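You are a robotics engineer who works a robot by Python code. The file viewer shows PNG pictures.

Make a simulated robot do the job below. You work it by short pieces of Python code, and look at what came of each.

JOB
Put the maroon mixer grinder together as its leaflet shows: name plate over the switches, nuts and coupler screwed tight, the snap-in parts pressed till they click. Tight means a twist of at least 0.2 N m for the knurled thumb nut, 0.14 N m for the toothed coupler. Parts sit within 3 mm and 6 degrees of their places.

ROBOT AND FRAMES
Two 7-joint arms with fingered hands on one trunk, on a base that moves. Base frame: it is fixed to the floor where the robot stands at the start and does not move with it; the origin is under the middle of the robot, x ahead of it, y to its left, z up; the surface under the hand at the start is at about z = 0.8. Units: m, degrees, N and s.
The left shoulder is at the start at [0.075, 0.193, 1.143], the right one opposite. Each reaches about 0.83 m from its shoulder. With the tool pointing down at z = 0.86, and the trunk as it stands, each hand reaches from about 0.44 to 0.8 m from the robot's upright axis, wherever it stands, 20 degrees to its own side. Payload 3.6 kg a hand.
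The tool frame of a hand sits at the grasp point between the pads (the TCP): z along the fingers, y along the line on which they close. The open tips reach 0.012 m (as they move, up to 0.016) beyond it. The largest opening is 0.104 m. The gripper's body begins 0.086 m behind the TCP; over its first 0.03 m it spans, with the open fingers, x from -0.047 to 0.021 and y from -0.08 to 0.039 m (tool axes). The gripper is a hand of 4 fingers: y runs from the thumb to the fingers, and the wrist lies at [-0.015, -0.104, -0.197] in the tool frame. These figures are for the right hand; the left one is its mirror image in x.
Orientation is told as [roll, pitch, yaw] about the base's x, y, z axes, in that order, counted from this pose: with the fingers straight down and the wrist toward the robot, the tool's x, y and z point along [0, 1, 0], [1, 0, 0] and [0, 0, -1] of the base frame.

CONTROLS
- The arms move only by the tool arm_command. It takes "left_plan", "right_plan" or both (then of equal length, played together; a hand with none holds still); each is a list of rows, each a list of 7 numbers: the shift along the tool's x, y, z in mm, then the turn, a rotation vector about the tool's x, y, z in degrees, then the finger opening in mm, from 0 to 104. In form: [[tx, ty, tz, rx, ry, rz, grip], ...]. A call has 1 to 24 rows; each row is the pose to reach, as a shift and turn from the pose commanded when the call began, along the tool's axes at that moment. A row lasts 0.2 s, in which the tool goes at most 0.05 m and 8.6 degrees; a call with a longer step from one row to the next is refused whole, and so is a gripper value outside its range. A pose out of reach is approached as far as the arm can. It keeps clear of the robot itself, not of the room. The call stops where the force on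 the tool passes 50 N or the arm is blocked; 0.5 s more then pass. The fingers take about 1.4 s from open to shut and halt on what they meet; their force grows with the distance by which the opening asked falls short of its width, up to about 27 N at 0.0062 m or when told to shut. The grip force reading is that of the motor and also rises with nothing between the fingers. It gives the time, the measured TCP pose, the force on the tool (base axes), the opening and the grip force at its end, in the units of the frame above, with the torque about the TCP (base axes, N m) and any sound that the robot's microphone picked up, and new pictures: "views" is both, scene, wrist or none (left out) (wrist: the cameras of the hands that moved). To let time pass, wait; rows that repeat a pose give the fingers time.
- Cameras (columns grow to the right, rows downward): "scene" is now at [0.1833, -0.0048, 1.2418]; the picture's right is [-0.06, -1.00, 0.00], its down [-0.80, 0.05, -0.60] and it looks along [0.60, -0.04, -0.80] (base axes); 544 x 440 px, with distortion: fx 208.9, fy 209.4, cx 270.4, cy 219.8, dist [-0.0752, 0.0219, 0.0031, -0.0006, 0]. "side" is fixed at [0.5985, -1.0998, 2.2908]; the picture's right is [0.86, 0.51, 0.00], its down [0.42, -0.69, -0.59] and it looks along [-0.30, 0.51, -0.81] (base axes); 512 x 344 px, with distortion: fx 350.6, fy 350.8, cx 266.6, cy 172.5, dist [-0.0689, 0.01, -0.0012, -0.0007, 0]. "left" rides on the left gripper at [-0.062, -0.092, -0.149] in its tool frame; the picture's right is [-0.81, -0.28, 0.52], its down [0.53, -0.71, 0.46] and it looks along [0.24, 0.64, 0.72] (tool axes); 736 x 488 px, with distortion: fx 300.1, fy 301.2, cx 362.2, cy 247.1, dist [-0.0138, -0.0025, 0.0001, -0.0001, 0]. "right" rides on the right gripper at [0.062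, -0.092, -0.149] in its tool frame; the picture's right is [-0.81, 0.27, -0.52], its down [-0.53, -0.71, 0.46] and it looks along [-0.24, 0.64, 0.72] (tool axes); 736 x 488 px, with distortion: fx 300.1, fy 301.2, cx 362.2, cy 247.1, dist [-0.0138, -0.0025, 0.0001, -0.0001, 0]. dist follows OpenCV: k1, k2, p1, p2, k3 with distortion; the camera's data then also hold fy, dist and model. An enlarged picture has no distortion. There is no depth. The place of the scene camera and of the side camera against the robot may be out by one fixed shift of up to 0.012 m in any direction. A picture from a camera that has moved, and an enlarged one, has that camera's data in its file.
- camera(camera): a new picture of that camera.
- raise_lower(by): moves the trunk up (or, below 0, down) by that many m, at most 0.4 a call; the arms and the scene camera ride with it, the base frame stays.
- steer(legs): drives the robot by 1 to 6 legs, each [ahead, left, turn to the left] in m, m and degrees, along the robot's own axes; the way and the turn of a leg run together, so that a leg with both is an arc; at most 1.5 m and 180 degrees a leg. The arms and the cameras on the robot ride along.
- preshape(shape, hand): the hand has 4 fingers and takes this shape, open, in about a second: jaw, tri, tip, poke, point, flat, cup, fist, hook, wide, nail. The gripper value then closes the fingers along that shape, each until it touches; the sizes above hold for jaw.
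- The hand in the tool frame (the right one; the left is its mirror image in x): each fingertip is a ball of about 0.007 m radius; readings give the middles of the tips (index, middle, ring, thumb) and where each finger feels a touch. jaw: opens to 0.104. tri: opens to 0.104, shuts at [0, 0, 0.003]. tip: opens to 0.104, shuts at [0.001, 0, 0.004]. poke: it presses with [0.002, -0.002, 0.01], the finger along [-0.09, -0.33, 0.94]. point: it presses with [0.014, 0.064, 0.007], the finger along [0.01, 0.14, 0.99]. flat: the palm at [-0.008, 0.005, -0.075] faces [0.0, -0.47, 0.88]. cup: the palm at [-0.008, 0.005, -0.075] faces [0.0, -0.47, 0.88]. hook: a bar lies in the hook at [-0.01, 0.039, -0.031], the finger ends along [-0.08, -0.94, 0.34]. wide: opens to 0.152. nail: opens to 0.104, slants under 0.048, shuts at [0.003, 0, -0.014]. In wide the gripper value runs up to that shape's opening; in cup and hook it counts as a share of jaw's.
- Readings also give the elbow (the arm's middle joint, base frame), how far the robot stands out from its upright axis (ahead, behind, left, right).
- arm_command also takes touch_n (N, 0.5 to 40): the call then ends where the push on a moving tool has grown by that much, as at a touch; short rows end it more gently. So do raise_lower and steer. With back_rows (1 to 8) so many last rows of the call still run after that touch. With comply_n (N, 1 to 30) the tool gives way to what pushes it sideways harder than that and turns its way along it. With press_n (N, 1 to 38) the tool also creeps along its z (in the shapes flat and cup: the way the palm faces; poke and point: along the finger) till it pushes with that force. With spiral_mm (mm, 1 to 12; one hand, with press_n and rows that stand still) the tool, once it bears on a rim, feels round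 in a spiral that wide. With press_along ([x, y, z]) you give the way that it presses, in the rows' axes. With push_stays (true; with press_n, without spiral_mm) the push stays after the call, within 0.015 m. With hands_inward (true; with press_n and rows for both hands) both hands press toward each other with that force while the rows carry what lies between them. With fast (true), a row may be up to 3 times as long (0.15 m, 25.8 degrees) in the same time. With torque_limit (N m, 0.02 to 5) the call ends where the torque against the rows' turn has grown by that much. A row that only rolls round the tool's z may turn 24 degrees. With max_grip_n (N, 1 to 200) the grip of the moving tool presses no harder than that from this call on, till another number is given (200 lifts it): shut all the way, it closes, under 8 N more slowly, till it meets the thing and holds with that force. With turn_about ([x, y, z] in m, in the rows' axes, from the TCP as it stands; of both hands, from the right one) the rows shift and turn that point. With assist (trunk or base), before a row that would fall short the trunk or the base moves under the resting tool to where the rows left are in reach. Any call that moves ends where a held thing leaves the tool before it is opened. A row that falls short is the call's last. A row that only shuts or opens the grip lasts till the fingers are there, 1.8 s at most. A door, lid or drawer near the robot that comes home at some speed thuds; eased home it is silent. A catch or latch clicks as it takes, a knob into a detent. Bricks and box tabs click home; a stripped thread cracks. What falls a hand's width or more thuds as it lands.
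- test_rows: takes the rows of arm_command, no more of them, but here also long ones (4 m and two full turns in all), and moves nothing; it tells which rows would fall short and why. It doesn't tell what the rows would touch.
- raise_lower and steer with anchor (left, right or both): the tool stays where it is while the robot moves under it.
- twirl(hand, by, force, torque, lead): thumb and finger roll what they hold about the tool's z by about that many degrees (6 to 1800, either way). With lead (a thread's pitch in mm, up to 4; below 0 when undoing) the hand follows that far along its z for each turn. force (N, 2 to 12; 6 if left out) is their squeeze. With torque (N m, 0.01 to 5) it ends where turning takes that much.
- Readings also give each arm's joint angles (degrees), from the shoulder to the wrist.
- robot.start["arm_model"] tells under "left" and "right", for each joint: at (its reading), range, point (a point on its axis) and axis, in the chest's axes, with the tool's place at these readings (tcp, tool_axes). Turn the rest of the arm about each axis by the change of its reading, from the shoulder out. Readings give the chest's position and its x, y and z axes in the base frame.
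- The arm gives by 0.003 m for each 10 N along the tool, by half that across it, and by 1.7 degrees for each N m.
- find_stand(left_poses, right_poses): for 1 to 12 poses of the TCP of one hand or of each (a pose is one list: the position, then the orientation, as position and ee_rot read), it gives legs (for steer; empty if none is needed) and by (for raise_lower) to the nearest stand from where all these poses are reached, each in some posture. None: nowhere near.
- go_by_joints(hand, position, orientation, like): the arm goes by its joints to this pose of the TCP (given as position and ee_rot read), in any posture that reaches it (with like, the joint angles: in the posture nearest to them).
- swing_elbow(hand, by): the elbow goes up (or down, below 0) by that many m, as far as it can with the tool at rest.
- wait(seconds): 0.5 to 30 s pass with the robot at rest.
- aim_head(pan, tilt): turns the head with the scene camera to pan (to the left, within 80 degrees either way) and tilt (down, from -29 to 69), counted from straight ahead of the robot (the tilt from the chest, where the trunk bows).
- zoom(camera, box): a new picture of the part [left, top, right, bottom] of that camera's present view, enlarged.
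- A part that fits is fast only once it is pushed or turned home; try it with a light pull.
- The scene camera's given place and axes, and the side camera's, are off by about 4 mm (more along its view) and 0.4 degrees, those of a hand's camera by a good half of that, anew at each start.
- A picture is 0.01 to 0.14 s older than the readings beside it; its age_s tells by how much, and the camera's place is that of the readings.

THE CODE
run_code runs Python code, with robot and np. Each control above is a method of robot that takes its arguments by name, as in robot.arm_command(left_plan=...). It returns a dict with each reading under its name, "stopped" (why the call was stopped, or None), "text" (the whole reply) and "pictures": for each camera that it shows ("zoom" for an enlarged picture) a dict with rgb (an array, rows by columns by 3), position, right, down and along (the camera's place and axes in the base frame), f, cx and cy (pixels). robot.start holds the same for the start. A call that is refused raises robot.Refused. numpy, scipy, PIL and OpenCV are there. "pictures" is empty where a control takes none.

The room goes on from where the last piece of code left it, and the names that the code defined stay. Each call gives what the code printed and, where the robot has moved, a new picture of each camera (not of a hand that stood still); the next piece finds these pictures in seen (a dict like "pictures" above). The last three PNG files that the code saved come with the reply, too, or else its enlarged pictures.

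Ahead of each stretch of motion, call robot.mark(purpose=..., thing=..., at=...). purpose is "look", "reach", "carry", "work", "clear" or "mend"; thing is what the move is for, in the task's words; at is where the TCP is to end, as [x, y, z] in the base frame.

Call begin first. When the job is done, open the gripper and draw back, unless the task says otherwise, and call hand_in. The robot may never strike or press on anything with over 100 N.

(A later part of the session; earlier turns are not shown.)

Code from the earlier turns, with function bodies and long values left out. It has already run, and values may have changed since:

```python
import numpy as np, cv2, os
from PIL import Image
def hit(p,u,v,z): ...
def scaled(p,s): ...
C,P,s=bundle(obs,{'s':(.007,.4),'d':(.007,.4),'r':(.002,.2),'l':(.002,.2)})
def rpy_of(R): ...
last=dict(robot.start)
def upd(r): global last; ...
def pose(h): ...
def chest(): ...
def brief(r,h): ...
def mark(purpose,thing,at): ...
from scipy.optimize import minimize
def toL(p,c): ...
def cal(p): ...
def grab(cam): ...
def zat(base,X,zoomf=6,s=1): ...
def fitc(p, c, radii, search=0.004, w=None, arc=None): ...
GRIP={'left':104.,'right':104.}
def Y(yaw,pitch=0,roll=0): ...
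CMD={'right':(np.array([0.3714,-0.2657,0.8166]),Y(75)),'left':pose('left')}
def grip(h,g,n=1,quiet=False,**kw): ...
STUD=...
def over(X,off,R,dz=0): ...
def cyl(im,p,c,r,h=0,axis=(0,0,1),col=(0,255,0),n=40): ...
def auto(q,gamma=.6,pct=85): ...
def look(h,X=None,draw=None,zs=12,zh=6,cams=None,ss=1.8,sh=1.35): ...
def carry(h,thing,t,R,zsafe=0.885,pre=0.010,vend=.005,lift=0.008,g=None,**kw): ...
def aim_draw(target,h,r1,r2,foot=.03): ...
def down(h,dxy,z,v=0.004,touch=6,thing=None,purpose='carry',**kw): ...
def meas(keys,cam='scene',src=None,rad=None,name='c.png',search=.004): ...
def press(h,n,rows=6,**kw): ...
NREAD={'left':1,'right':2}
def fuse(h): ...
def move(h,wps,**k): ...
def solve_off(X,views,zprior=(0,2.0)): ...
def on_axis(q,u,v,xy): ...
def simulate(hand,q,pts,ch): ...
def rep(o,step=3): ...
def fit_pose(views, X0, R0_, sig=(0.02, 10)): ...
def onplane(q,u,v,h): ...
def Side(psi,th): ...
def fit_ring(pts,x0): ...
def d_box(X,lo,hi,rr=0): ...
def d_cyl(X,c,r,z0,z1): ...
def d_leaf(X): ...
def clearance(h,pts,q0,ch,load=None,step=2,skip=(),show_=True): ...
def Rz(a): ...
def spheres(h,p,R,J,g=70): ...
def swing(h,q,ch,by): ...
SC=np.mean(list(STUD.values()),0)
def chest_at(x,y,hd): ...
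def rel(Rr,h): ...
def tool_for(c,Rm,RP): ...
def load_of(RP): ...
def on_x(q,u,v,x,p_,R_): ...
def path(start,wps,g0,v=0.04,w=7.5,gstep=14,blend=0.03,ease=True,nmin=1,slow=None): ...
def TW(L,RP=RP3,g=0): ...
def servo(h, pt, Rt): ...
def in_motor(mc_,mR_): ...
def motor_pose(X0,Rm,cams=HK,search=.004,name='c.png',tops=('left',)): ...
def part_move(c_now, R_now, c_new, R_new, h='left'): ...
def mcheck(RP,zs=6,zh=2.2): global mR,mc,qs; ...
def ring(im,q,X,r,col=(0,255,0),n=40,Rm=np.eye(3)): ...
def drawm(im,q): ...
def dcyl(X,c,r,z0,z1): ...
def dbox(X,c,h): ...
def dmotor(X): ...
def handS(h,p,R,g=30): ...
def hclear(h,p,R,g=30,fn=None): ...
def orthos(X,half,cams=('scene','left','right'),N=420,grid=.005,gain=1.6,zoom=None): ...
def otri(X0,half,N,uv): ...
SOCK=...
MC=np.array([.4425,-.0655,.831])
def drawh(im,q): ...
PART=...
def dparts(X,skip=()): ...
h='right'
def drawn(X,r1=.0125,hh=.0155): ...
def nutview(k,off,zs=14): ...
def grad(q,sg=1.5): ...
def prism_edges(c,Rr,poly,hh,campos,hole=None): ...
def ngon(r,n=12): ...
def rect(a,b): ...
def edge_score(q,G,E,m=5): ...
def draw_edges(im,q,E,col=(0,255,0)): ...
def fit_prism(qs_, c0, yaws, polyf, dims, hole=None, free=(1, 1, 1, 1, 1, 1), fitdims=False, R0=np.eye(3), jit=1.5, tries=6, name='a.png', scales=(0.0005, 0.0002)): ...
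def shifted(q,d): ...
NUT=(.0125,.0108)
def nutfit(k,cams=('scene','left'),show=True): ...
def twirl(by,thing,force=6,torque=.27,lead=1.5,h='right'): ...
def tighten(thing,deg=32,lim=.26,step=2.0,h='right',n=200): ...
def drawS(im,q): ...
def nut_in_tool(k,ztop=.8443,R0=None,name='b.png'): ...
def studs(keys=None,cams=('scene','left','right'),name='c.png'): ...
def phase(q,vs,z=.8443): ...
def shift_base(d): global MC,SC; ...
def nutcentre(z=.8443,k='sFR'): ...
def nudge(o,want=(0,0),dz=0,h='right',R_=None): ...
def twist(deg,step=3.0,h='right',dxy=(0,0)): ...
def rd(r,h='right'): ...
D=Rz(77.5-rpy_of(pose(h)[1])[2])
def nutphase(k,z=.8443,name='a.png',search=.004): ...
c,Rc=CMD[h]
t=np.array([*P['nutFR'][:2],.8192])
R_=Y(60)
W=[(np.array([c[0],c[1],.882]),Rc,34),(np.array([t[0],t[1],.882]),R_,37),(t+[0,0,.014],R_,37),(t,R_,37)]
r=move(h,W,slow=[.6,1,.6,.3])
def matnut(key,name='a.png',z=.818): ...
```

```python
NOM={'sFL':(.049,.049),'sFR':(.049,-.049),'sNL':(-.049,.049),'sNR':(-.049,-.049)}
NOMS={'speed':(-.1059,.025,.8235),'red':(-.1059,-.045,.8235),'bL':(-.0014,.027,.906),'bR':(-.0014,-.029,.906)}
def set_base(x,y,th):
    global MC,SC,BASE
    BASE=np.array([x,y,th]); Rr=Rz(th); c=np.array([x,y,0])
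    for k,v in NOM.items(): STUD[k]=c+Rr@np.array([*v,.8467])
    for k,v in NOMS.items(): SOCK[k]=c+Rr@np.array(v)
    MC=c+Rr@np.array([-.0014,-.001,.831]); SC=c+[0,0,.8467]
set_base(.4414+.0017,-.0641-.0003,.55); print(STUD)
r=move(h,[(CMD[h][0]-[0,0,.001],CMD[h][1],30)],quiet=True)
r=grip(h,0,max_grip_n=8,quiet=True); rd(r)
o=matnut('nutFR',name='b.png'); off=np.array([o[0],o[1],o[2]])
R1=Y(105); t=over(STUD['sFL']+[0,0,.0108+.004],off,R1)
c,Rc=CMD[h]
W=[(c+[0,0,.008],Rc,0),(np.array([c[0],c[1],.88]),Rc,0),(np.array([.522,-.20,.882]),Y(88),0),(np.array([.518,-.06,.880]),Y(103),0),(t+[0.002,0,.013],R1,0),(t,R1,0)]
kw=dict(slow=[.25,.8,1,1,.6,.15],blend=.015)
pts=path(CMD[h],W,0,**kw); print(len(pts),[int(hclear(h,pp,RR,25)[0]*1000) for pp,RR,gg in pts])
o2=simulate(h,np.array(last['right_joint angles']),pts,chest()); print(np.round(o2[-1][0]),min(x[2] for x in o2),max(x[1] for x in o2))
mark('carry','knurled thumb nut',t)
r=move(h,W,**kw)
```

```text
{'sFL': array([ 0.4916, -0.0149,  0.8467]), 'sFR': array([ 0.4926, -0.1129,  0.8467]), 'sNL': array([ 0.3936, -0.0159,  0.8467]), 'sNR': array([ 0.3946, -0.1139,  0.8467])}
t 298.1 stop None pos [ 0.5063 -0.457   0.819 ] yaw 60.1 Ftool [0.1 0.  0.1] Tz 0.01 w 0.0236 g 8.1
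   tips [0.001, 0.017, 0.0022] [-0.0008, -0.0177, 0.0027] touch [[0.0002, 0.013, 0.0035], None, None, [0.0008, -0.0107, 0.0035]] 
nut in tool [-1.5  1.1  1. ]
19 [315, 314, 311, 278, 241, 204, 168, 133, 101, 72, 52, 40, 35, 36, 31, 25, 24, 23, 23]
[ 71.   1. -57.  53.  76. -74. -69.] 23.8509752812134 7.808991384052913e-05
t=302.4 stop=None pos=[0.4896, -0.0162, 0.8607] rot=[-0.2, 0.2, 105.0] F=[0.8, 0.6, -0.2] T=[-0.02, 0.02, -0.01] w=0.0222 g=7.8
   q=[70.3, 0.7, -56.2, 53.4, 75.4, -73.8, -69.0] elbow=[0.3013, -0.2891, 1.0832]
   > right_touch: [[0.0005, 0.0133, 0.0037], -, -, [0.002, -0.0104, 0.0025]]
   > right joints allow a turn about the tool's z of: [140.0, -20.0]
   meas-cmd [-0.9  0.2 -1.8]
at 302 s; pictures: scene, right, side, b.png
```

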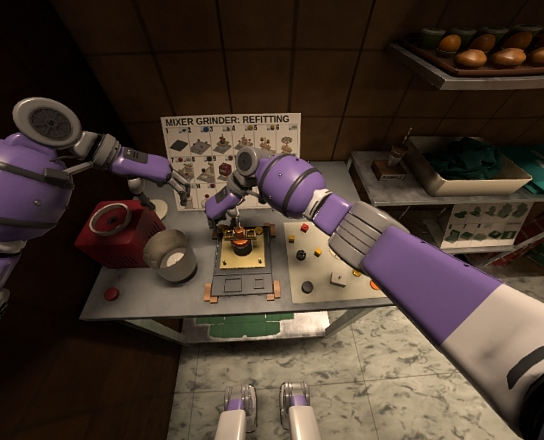

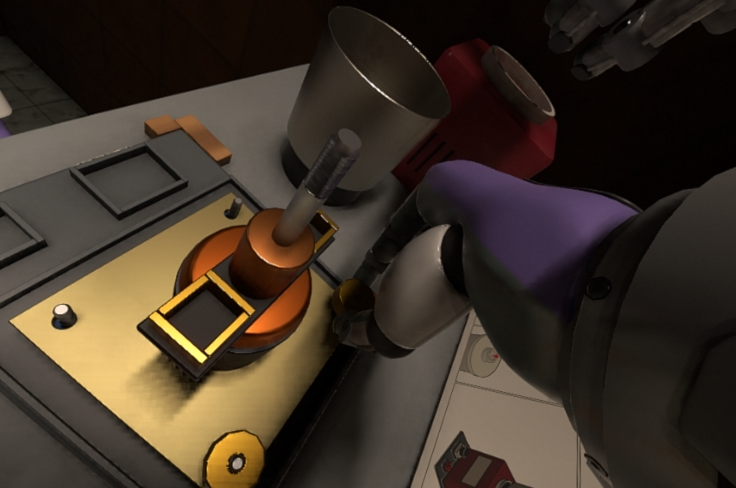

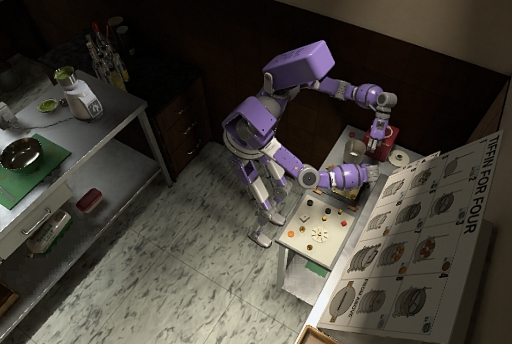

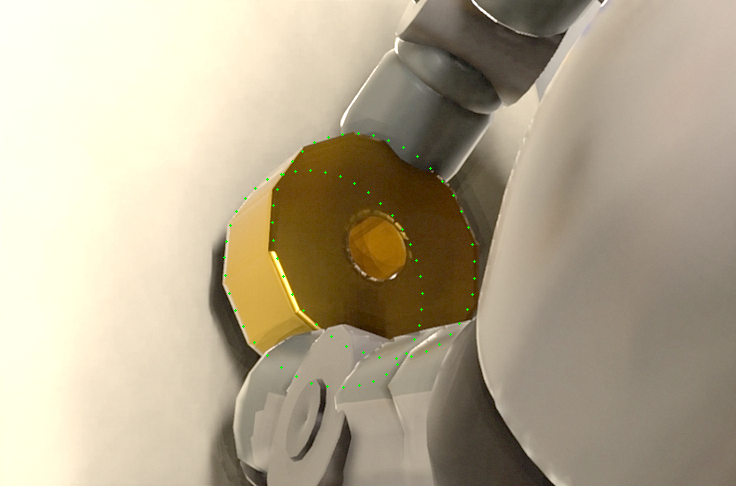

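```python
def camoff(c,keys,name=None):
    b=grab(c); D=[]
    for k in keys:
        g=STUD[k]; q=zat(b,g)
        if q is None: continue
        D.append((fitc(cal(q),g,[.002],.0035)-g)[:2]*1000)
    D=np.array(D); print('  ',c,np.round(D,1).tolist()); return np.median(D,0)
def nutrel(k,refs,name='a.png',ztool=.001):
    p,R=pose('right'); X=p+R@np.array([.0005,0,ztool]); S=STUD[k]; qq=[]
    for c,keys in refs.items():
        d=camoff(c,keys); q=zat(grab(c),X,14 if c=='scene' else 8); qq.append(shifted(cal(q),d))
    c2,Rn2,_=fit_prism(qq,X,(0,10,20),ngon,NUT,.0034,tries=3,jit=1.2,name=name)
    b=c2-Rn2[:,2]*NUT[1]-S
    print('top-stud',np.round((c2-S)*1000,1),'bottom',np.round(b*1000,1),'in tool',np.round(R.T@(c2-p)*1000,1))
    return c2-S,b
tp,bt=nutrel('sFL',dict(left=('sNL','sNR'),right=('sFR','sNL')))
qs=look(h,STUD['sFL']+[0,0,.006],None,zs=14,zh=8,cams=('scene','left'),ss=1.2,sh=1.0) if False else None
ims=[auto(cal(scaled(zat(grab(c),STUD['sFL']+[0,0,.006],z),.8))) for c,z in(('scene',14),('left',8),('right',6))]
Image.fromarray(np.hstack([cv2.resize(i,(int(i.shape[1]*390/i.shape[0]),390)) for i in ims])).save('b.png')
```

```text
left [[-0.5, 1.2], [-0.7, 1.4]]
   right [[-0.4, 1.2], [-0.9, 1.9]]
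prism [ 0.4888 -0.0168  0.8635] rpy [-0.7 -1.3 14. ] dims [12.5 10.8] score 2.79
top-stud [-2.8 -1.9 16.8] bottom [-2.5 -2.   6. ] in tool [ 0.9 -0.4 -2.8]
at 302 s; pictures: a.png, b.png
```

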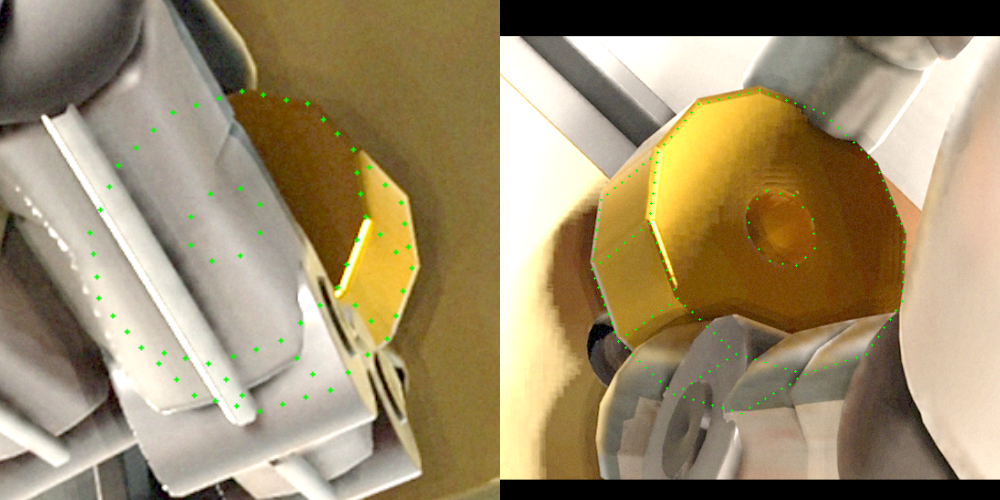

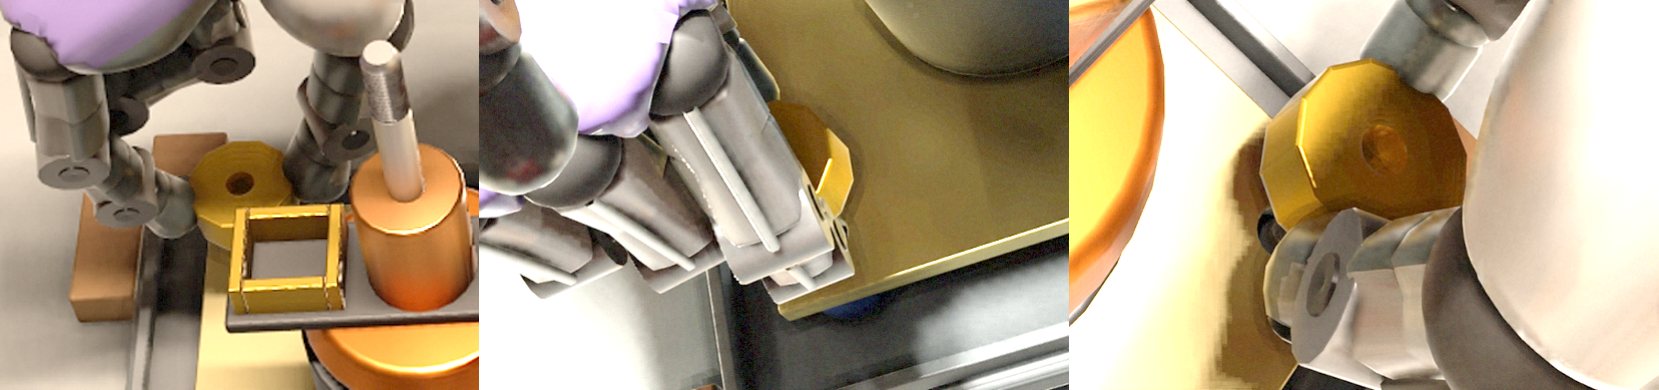

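```python
tp,bt=nutrel('sFL',dict(scene=('sNL','sNR'),left=('sNL','sNR'),right=('sFR','sNL','sNR')))
```

```text
scene [[-0.3, -0.4], [-0.3, -0.2]]
   left [[-0.6, 1.2], [-0.7, 1.3]]
   right [[-0.4, 1.2], [-0.9, 1.9], [-0.8, 1.3]]
prism [ 0.4884 -0.0167  0.8639] rpy [-0.4  1.4 13.5] dims [12.5 10.8] score 3.99
top-stud [-3.2 -1.7 17.2] bottom [-3.5 -1.9  6.4] in tool [ 1.3 -0.1 -3.2]
at 302 s; pictures: a.png
```

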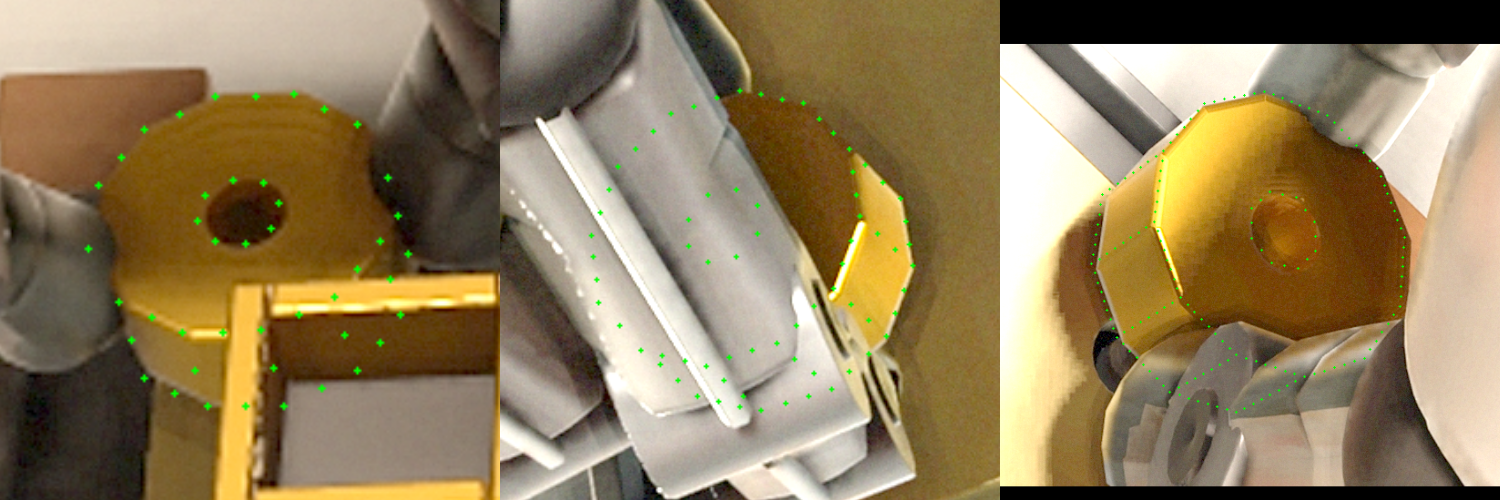

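```python
def seat_nut(k,d,gap,refs):
    c,Rc=CMD[h]; c0=c+[d[0],d[1],0]; mark('carry','knurled thumb nut',c0-[0,0,gap+.0086])
    r=move(h,[(c0-[0,0,max(.0005,gap-.003)],Rc,0),(c0-[0,0,gap+.0086+.002],Rc,0)],v=.003,blend=.001,touch_n=2.5)
    return nutrel(k,refs)
REF=dict(scene=('sNL','sNR'),left=('sNL','sNR'),right=('sFR','sNL','sNR'))
tp,bt=seat_nut('sFL',(.0028,.0019),.006,REF)
```

```text
t=303.8 stop=stopped in row 5 (right hand): the force on the tool changed by as much as was asked; the commanded pose now lies on the row's line, as far along as the tool got pos=[0.4933, -0.014, 0.8567] rot=[-0.2, 0.2, 105.0] F=[-0.7, 1.6, -0.6] T=[0.01, -0.01, 0.02] w=0.0222 g=8.2
   q=[70.6, -0.3, -55.9, 50.9, 75.5, -73.5, -70.5] elbow=[0.3019, -0.2857, 1.0869]
   > right_touch: [[-0.0006, 0.0131, 0.0036], -, -, [0.0013, -0.0114, 0.0033]]
   > right joints allow a turn about the tool's z of: [140.0, -20.0]
   > stopped in row 5 (right hand): the force on the tool changed by as much as was asked; the commanded pose now lies on the row's line, as far along as the tool got
   meas-cmd [0. 0. 0.]
   scene [[-0.1, -0.3], [-0.4, -0.2]]
   left [[-0.4, 1.3], [-0.6, 1.4]]
   right [[0.3, -0.6], [0.6, -0.8], [0.6, -0.6]]
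prism [ 0.4921 -0.0151  0.8599] rpy [-2.   1.8 18.1] dims [12.5 10.8] score 4.11
top-stud [ 0.5 -0.2 13.2] bottom [ 0.3 -0.6  2.4] in tool [ 1.4 -0.8 -3.2]
at 304 s; pictures: scene, right, side, a.png
```

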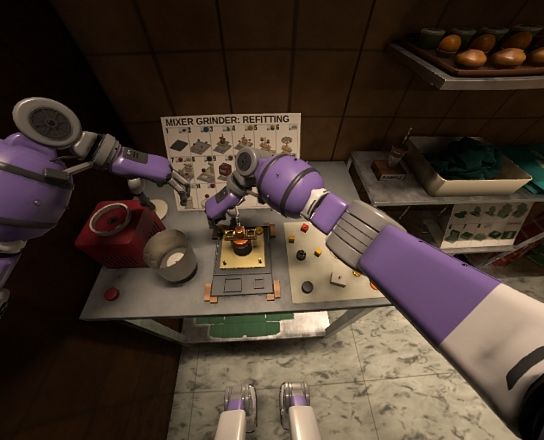

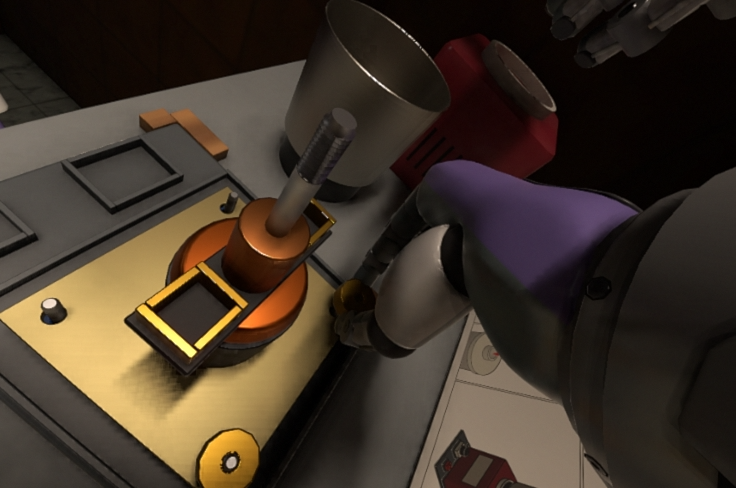

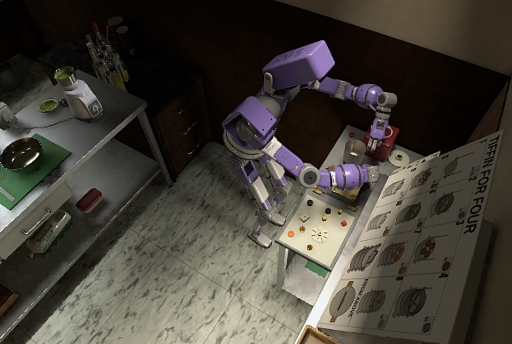

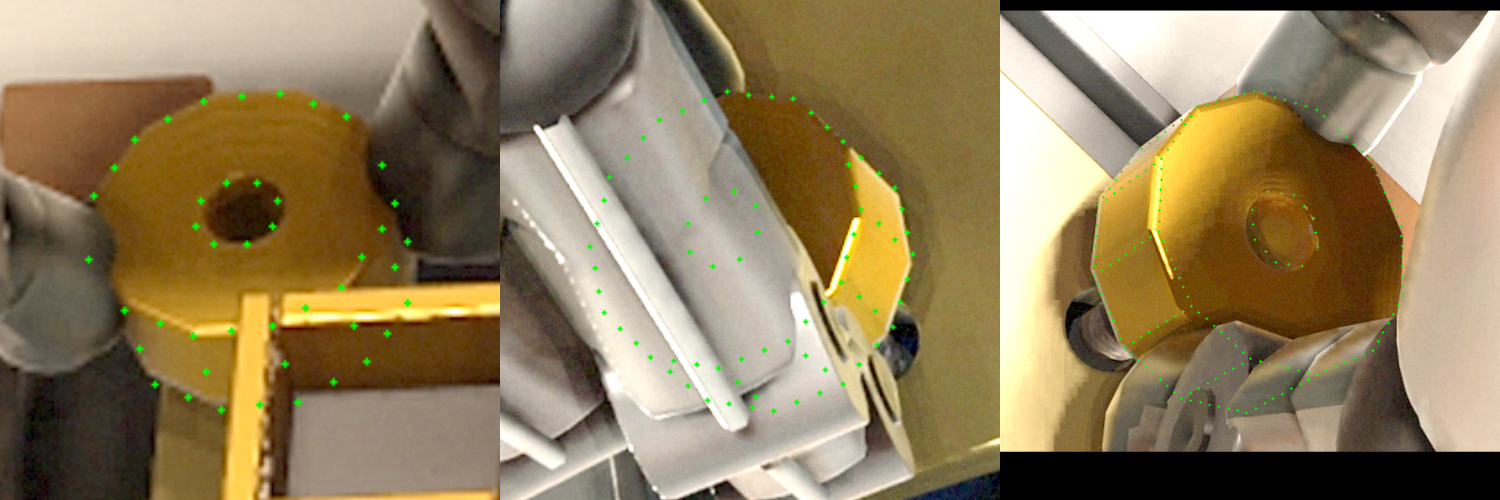

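```python
c,Rc=CMD[h]
r=move(h,[(c+[-.0002,.0005,-.001],Rc,0),(c+[-.0002,.0005,-.0125],Rc,0)],v=.003,blend=.001,touch_n=4.5)
tp,bt=nutrel('sFL',REF)
```

```text
t=305.3 stop=None pos=[0.4931, -0.0136, 0.8462] rot=[-0.2, 0.2, 105.0] F=[-0.1, 0.2, 0.6] T=[0.04, -0.03, 0.04] w=0.0222 g=8.7
   q=[70.1, -1.2, -55.9, 48.6, 75.4, -72.4, -72.3] elbow=[0.3006, -0.2801, 1.0854]
   > right_touch: [[0.0001, 0.0136, 0.0039], -, -, [0.0011, -0.0107, 0.0018]]
   > right joints allow a turn about the tool's z of: [140.0, -10.0]
   meas-cmd [-0.  -0.1  2. ]
   scene [[-0.3, -0.4], [-0.4, -0.2]]
   left [[-0.3, 1.3], [-0.7, 1.3]]
   right [[1.2, 0.2], [-0.3, 1.8], [-0.2, 0.2]]
prism [ 0.4914 -0.0152  0.8491] rpy [ 2.   0.2 17. ] dims [12.5 10.8] score 3.75
top-stud [-0.2 -0.3  2.4] bottom [-0.4  0.1 -8.4] in tool [ 2.1 -1.1 -2.9]
at 305 s; pictures: scene, right, side, a.png
```

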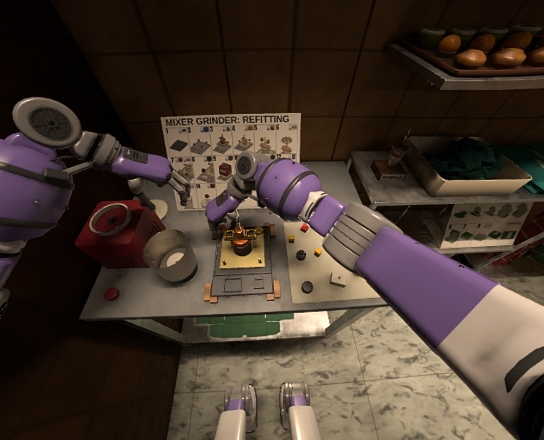

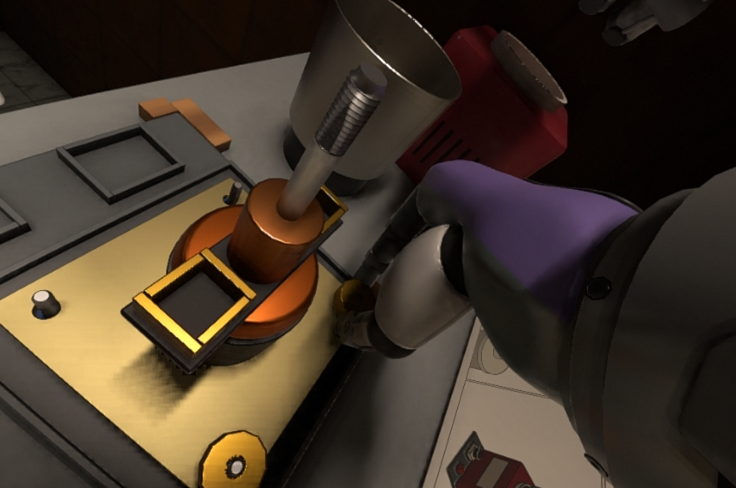

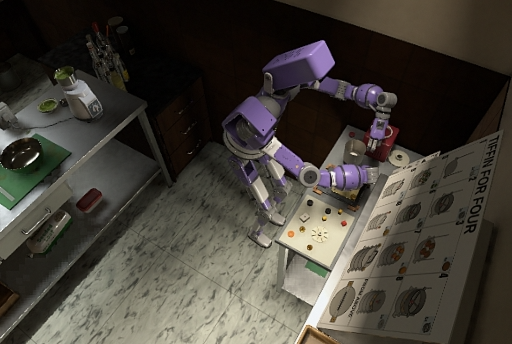

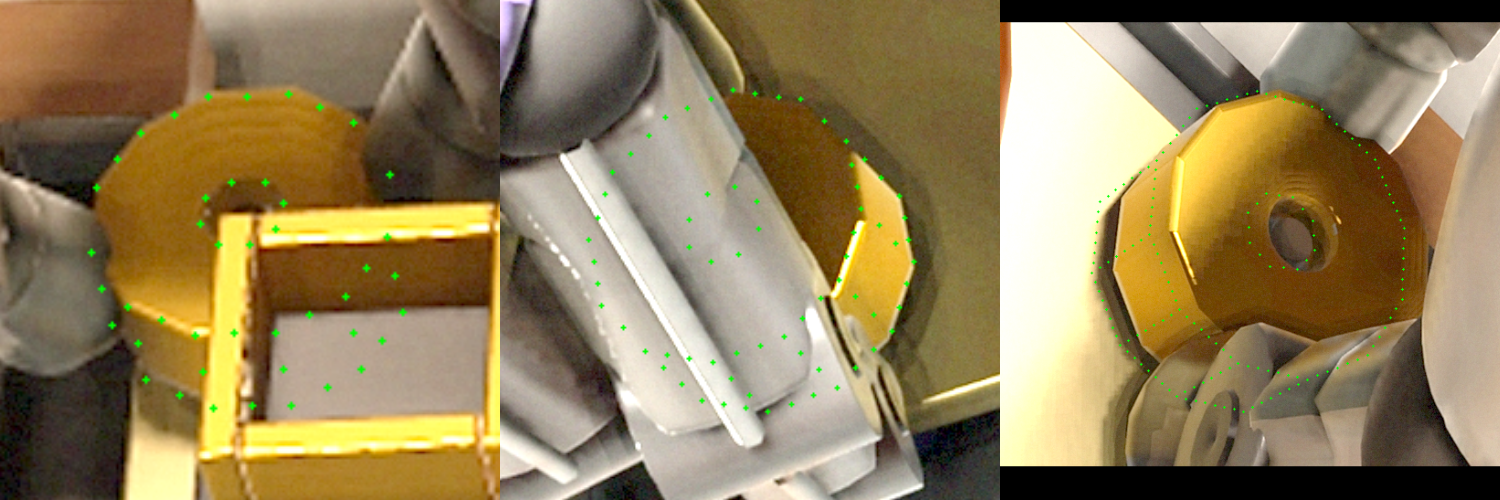

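```python
def twirl(by,thing,force=6,lead=1.3,h='right'):
    mark('work',thing,pose(h)[0]-[0,0,(lead or 0)*by/360/1000])
    kw=dict(lead=lead) if lead else {}
    r=upd(robot.twirl(hand=h,by=by,force=force,**kw)); brief(r,h); print(r[h+'_fingertips'])
    CMD[h]=pose(h); NREAD[h]=1; GRIP[h]=r[h+'_width']*1000
    return r
r=twirl(1150,'knurled thumb nut',force=7)
tp,bt=nutrel('sFL',REF,ztool=-.001)
```

```text
t=358.8 stop=None pos=[0.4924, -0.015, 0.8421] rot=[-0.2, 0.2, 105.0] F=[-0.2, 0.5, -0.2] T=[0.0, 0.0, 0.01] w=0.0282 g=0.1
   q=[70.0, -1.5, -55.9, 47.6, 75.3, -72.0, -73.0] elbow=[0.2983, -0.2778, 1.0856]
   > fingers rolled: 1151.0
   > strokes: 27
[[0.0047, 0.0207, 0.0037], [-0.0069, -0.003, -0.053], [-0.0251, -0.0044, -0.0594], [-0.0047, -0.02, 0.0027]]
   scene [[-0.3, -0.5], [-0.4, -0.2]]
   left [[-0.2, 1.4], [-0.8, 1.4]]
   right [[0.6, 0.4], [-0.0, 1.4], [0.1, 0.6]]
prism [ 0.4918 -0.0149  0.8455] rpy [-1.8  1.  -4.1] dims [12.5 10.8] score 4.01
top-stud [ 0.2 -0.  -1.2] bottom [ -0.1  -0.3 -12. ] in tool [ 0.6  0.2 -3.4]
at 359 s; pictures: scene, right, side, a.png
```

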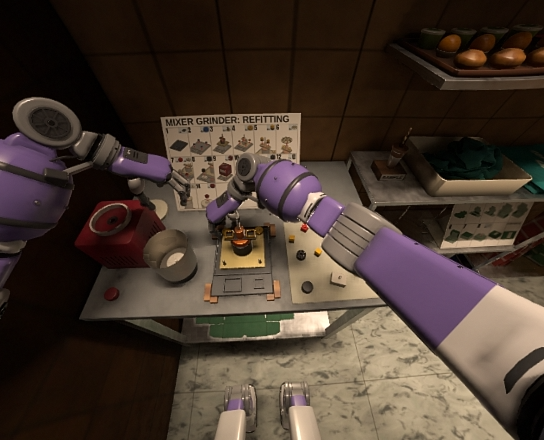

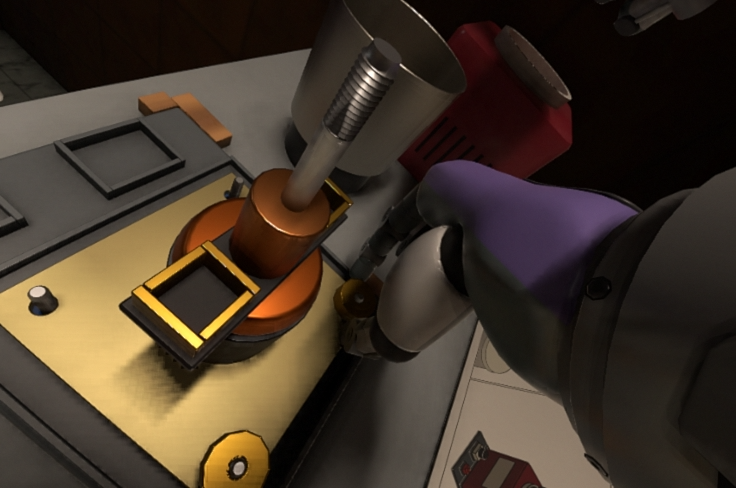

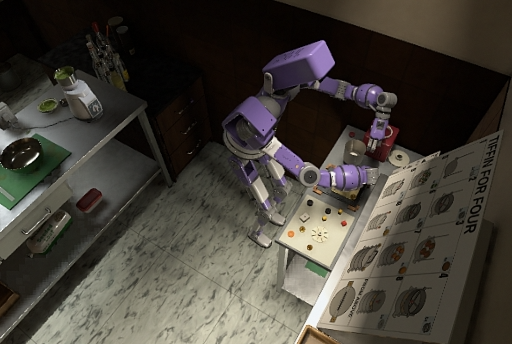

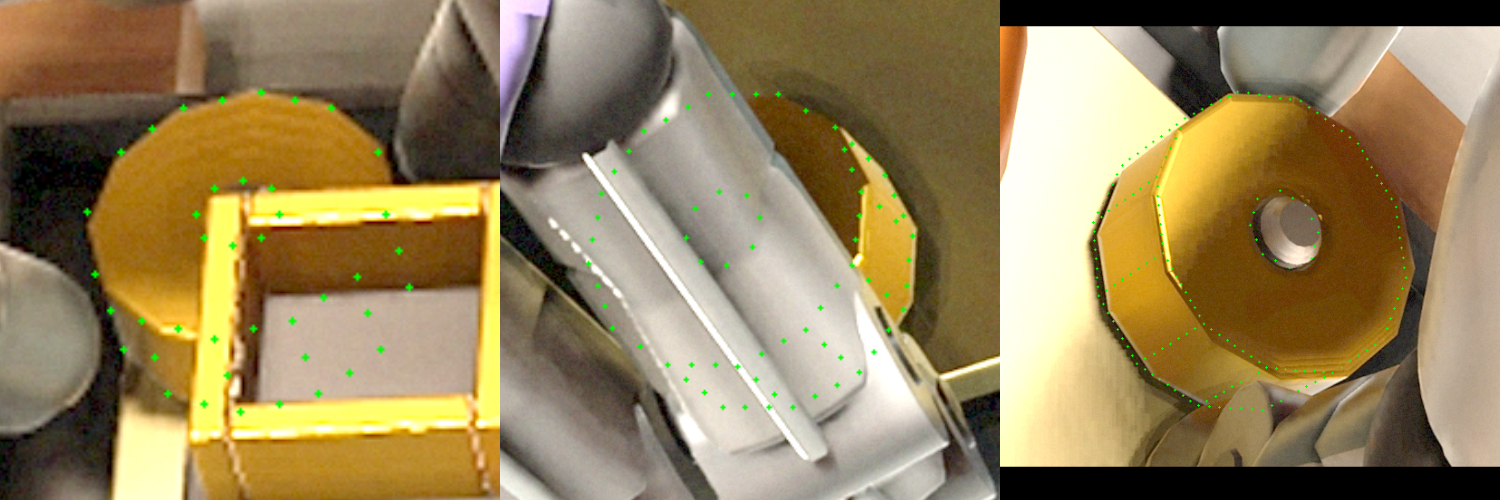

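```python
r=twirl(400,'knurled thumb nut',force=10,lead=0)
def protr(k,name='a.png',z=.8443):
    g=np.array([*STUD[k][:2],z]); q=cal(zat(grab('right'),g,8)); X=fitc(q,g,[.0123],.004)
    p,R=pose('right'); G=grad(q,2.0); best_=[]
    for ph in np.arange(0,30,3.):
        f=lambda x:-edge_score(q,G,prism_edges(X+[x[0]/1000,x[1]/1000,0],Rz(ph+x[2]),ngon(.0125+x[3]/1000),0,q['position']),m=8)
        s=minimize(f,[0,0,0,0],method='Nelder-Mead',options=dict(xatol=.02,fatol=1e-5,maxfev=200,initial_simplex=[[0,0,0,0],[.4,0,0,0],[0,.4,0,0],[0,0,1.5,0],[0,0,0,.2]])); best_.append((s.fun,ph+s.x[2],s.x))
    f,ph,d=min(best_,key=lambda a:a[0]); X=X+[d[0]/1000,d[1]/1000,0]
    v=X-q['position']; dirn=v[:2]/abs(v[2])
    T=fitc(q,X+[*(dirn*.002),0],[.002],.0015); hgt=(T-X)[:2]@dirn/(dirn@dirn)
    im=auto(q); draw_edges(im,q,prism_edges(X,Rz(ph),ngon(.0125+d[3]/1000),0,q['position'])); cyl(im,q,T,.002,n=14); 
    if name: Image.fromarray(im).save(name)
    o=R.T@(X-p); print('stud stands out',round(hgt*1000,2),'in tool',np.round(o*1000,1),'phase',round(ph%30,1),'r',round(12.5+d[3],2)); return o,ph%30
o,ph=protr('sFL')
```

```text
t=385.4 stop=it turns too hard, or the strokes slip, at about 0.18 N m pos=[0.4922, -0.0152, 0.8418] rot=[-0.2, 0.2, 105.0] F=[-0.4, 0.1, 1.1] T=[0.04, 0.0, -0.01] w=0.0299 g=0.0
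   q=[69.9, -1.5, -55.9, 47.6, 75.3, -72.0, -73.0] elbow=[0.2983, -0.2778, 1.0856]
   > fingers rolled: 373.0
   > strokes: 12
   > stopped: it turns too hard, or the strokes slip, at about 0.18 N m
[[0.0018, 0.022, 0.0052], [-0.0079, -0.0036, -0.0509], [-0.0251, -0.0059, -0.059], [-0.0022, -0.0217, 0.0029]]
stud stands out 1.97 in tool [ 1.2  0.2 -2.5] phase 2.8 r 12.85
at 385 s; pictures: scene, side, a.png
```

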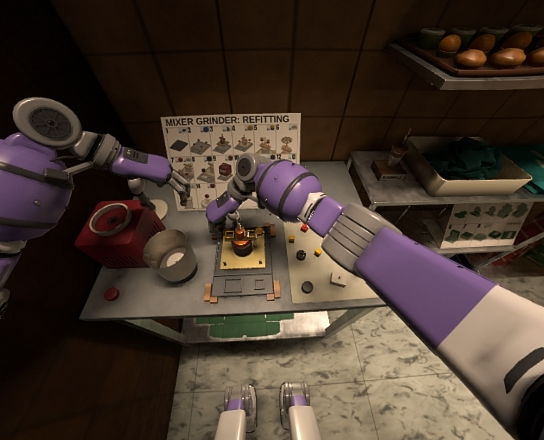

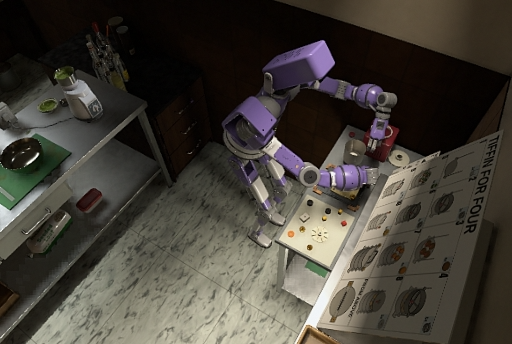

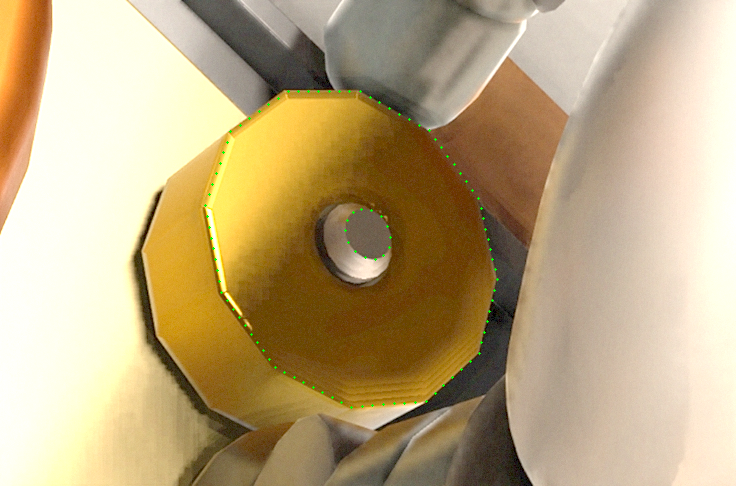

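```python
mark('work','knurled thumb nut',pose(h)[0])
r=grip(h,0,n=2,quiet=True,max_grip_n=17); rd(r)
r=twist(13,step=4.4)
o,ph=protr('sFL')
```

```text
t 386.9 stop None pos [ 0.4947 -0.0138  0.8405] yaw 104.8 Ftool [-4.7  1.1 -0.5] Tz -0.07 w 0.0197 g 17.0
   tips [0.0022, 0.0146, 0.0042] [-0.0002, -0.0154, 0.0015] touch [[0.0035, 0.0112, 0.0042], None, None, [0.0012, -0.0121, 0.0018]] 
t 387.9 stop None pos [ 0.4946 -0.0143  0.8404] yaw 92.1 Ftool [-4.6 -0.9 -0.5] Tz 0.08 w 0.0194 g 17.0
   tips [0.0031, 0.0153, 0.0041] [-0.0035, -0.0162, 0.0021] touch [[0.0031, 0.0113, 0.0039], None, None, [-0.0012, -0.0122, 0.0025]] 
stud stands out 2.15 in tool [ 3.9 -1.8 -3.9] phase 3.2 r 12.7
at 388 s; pictures: scene, right, side, a.png
```

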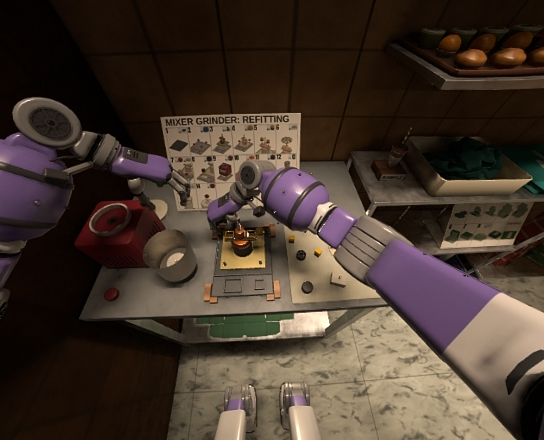

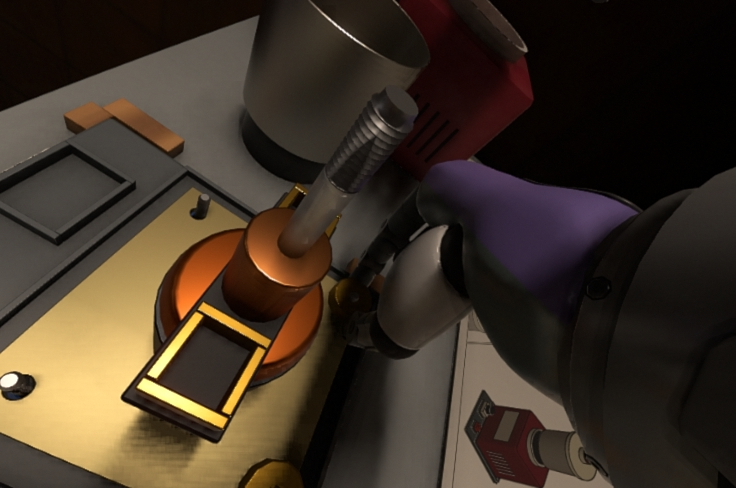

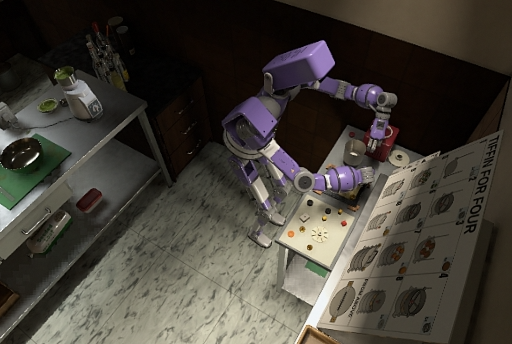

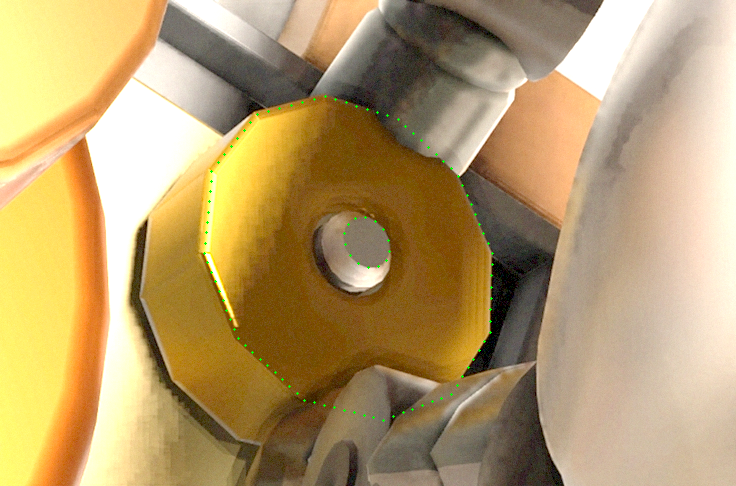

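```python
p,R=pose(h); print(hclear(h,p,Y(81),20))
r=twist(11,step=5.5)
o,ph=protr('sFL')
```

```text
(0.007661431005182072, 'thenar')
t 388.7 stop None pos [ 0.4958 -0.0144  0.8414] yaw 81.2 Ftool [-7.9  1.5  0.4] Tz 0.21 w 0.0182 g 16.9
   tips [-0.0003, 0.0145, 0.0031] [-0.0035, -0.0162, 0.0021] touch [[0.0002, 0.0112, 0.0028], None, None, [-0.0007, -0.0117, 0.0023]] 
stud stands out 1.01 in tool [-1.1  2.2 -2.9] phase 8.4 r 12.48
at 389 s; pictures: scene, right, side, a.png
```

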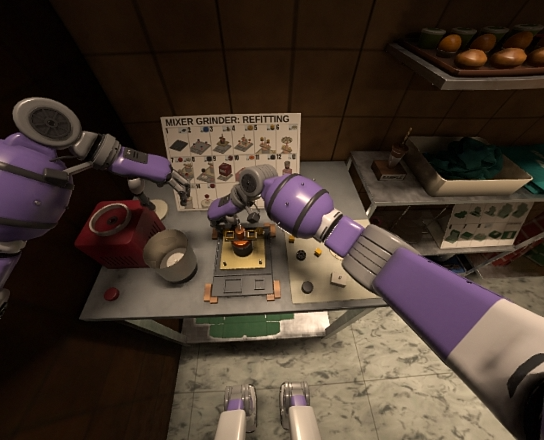

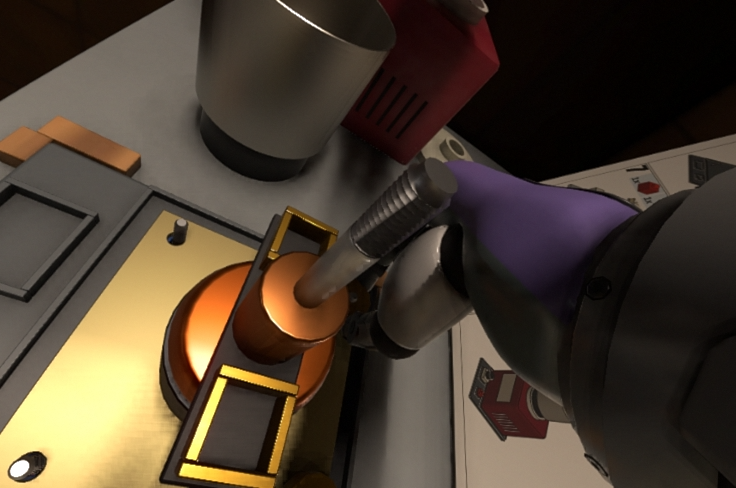

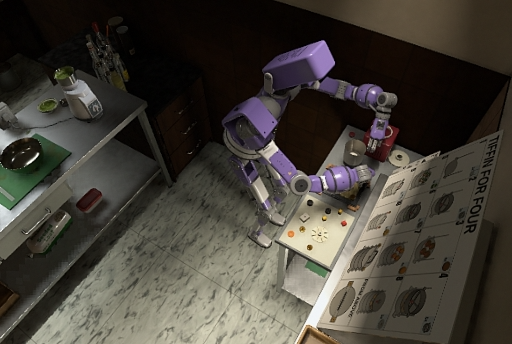

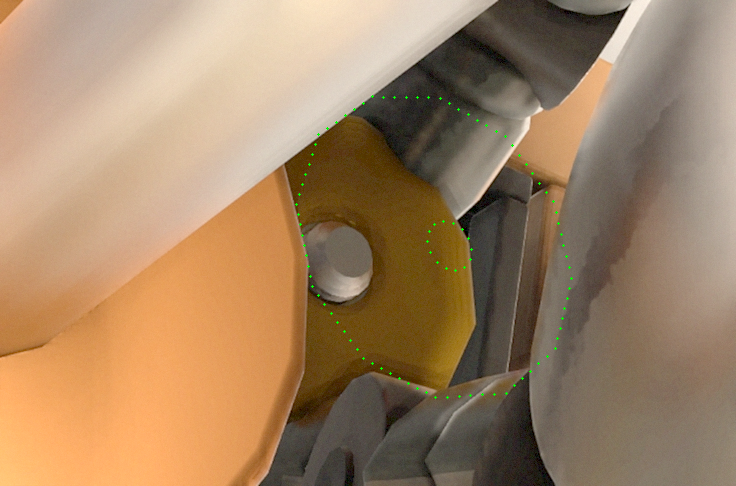

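```python
q=cal(zat(grab('right'),np.array([*STUD['sFL'][:2],.8443]),8)); ctr=hit(q,336,264,.8443)
for u,v in [(467,238),(475,322),(352,117)]:
    d=hit(q,u,v,.8443)-ctr; print(round(np.hypot(d[0],d[1])*1000,1),round(np.degrees(np.arctan2(d[1],d[0]))%30,1))
x=robot.camera(camera='right'); print(x.keys(), x['text'][:400])
```

```text
12.6 1.8
12.4 0.2
12.5 4.3
dict_keys(['stopped', 'text', 'taken', 'pictures']) taken
at 389 s; pictures: 1146_zoom.png
```

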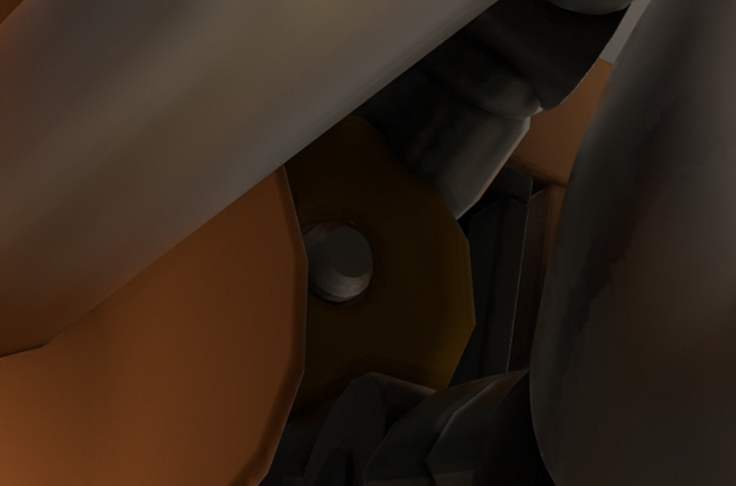

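```python
mark('work','knurled thumb nut',CMD[h][0])
r=grip(h,30,quiet=True,max_grip_n=200); rd(r)
c,Rc=CMD[h]; D=Rz(106-rpy_of(Rc)[2])
r=move(h,[(c+[0,0,.0008],D@Rc,30)],v=.006,w=8)
o,ph0=protr('sFL',name='b.png')
```

```text
t 390.7 stop None pos [ 0.4959 -0.0151  0.8414] yaw 81.2 Ftool [-0.4 -0.1 -0.3] Tz 0.02 w 0.0294 g 0.0
   tips [-0.0004, 0.0226, 0.0042] [0.0005, -0.0229, 0.0037] touch None 
t=392.2 stop=None pos=[0.4931, -0.0141, 0.8422] rot=[-0.2, 0.3, 105.8] F=[0.9, -0.5, 1.0] T=[-0.01, 0.03, 0.02] w=0.0295 g=0.2
   q=[71.1, -1.6, -58.0, 46.2, 77.6, -71.5, -74.2] elbow=[0.3027, -0.2738, 1.0883]
   > right joints allow a turn about the tool's z of: [140.0, -10.0]
   meas-cmd [ 0.9  1.1 -0.4]
stud stands out 1.96 in tool [ 3.  -1.7 -2.1] phase 29.9 r 12.73
at 392 s; pictures: scene, right, side, b.png
```

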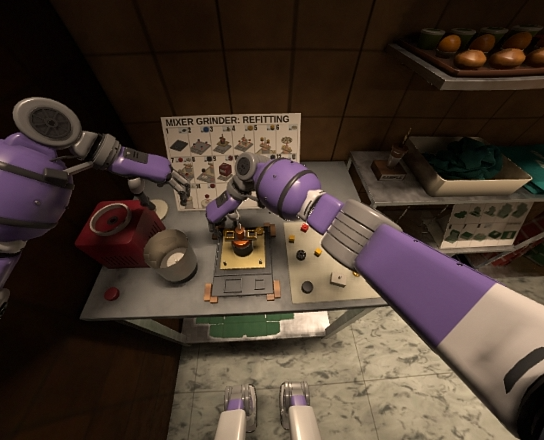

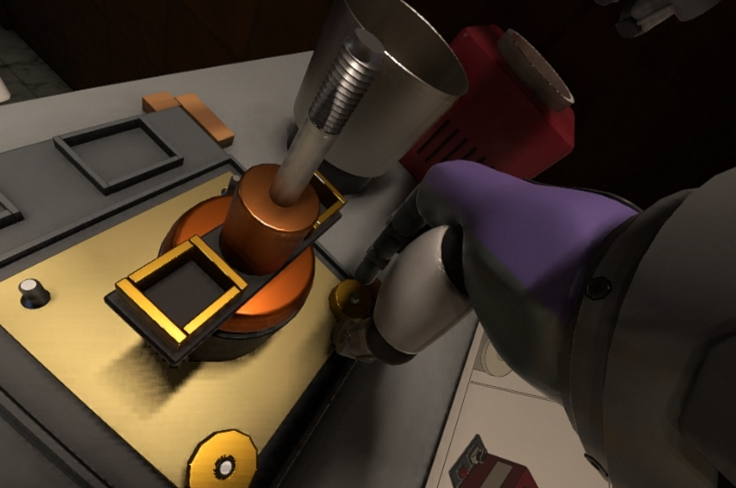

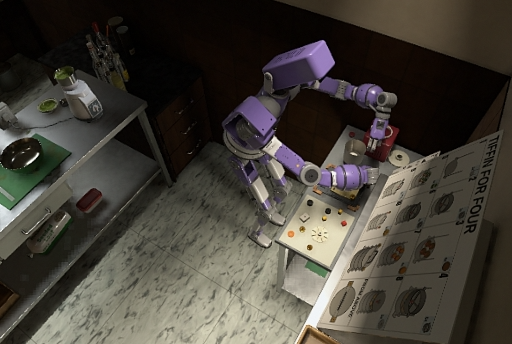

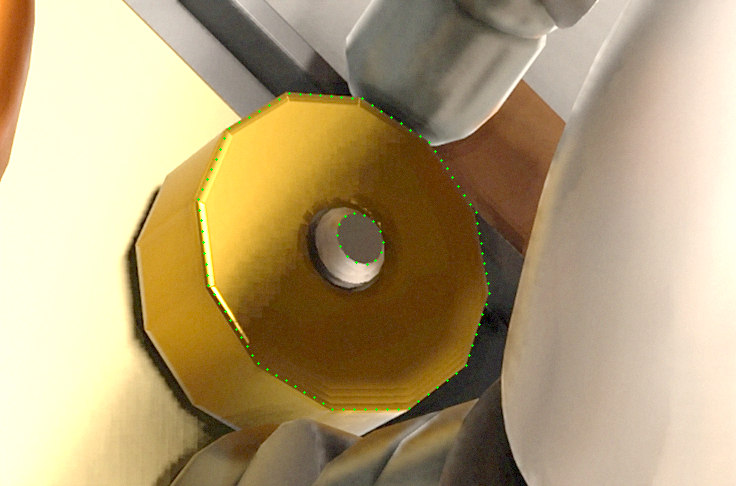

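```python
r=nudge(o,want=(.0012,-.0006))
r=twirl(150,'knurled thumb nut',force=12,lead=0)
o,ph=protr('sFL')
```

```text
t=392.7 stop=None pos=[0.4924, -0.0149, 0.8417] rot=[-0.2, 0.2, 105.9] F=[-0.6, -0.3, -0.6] T=[-0.02, 0.0, 0.0] w=0.0295 g=0.1
   q=[70.7, -1.0, -58.0, 47.3, 77.5, -71.6, -73.6] elbow=[0.3009, -0.2778, 1.0894]
   > right joints allow a turn about the tool's z of: [140.0, -10.0]
   meas-cmd [ 1.1  1.3 -0.7]
t=400.0 stop=it turns too hard, or the strokes slip, at about 0.20 N m pos=[0.4922, -0.0151, 0.8417] rot=[0.0, 0.2, 105.9] F=[0.5, 0.2, 0.1] T=[0.03, 0.0, -0.02] w=0.0302 g=0.1
   q=[70.7, -1.1, -58.0, 47.2, 77.7, -71.7, -73.9] elbow=[0.3009, -0.2778, 1.0894]
   > fingers rolled: 47.0
   > strokes: 2
   > stopped: it turns too hard, or the strokes slip, at about 0.20 N m
[[0.0005, 0.0214, 0.0043], [-0.008, -0.0021, -0.0506], [-0.0248, -0.0048, -0.0587], [0.0002, -0.0219, 0.0033]]
stud stands out 2.03 in tool [ 1.4 -0.8 -2.6] phase 28.1 r 12.73
at 400 s; pictures: scene, side, a.png
```

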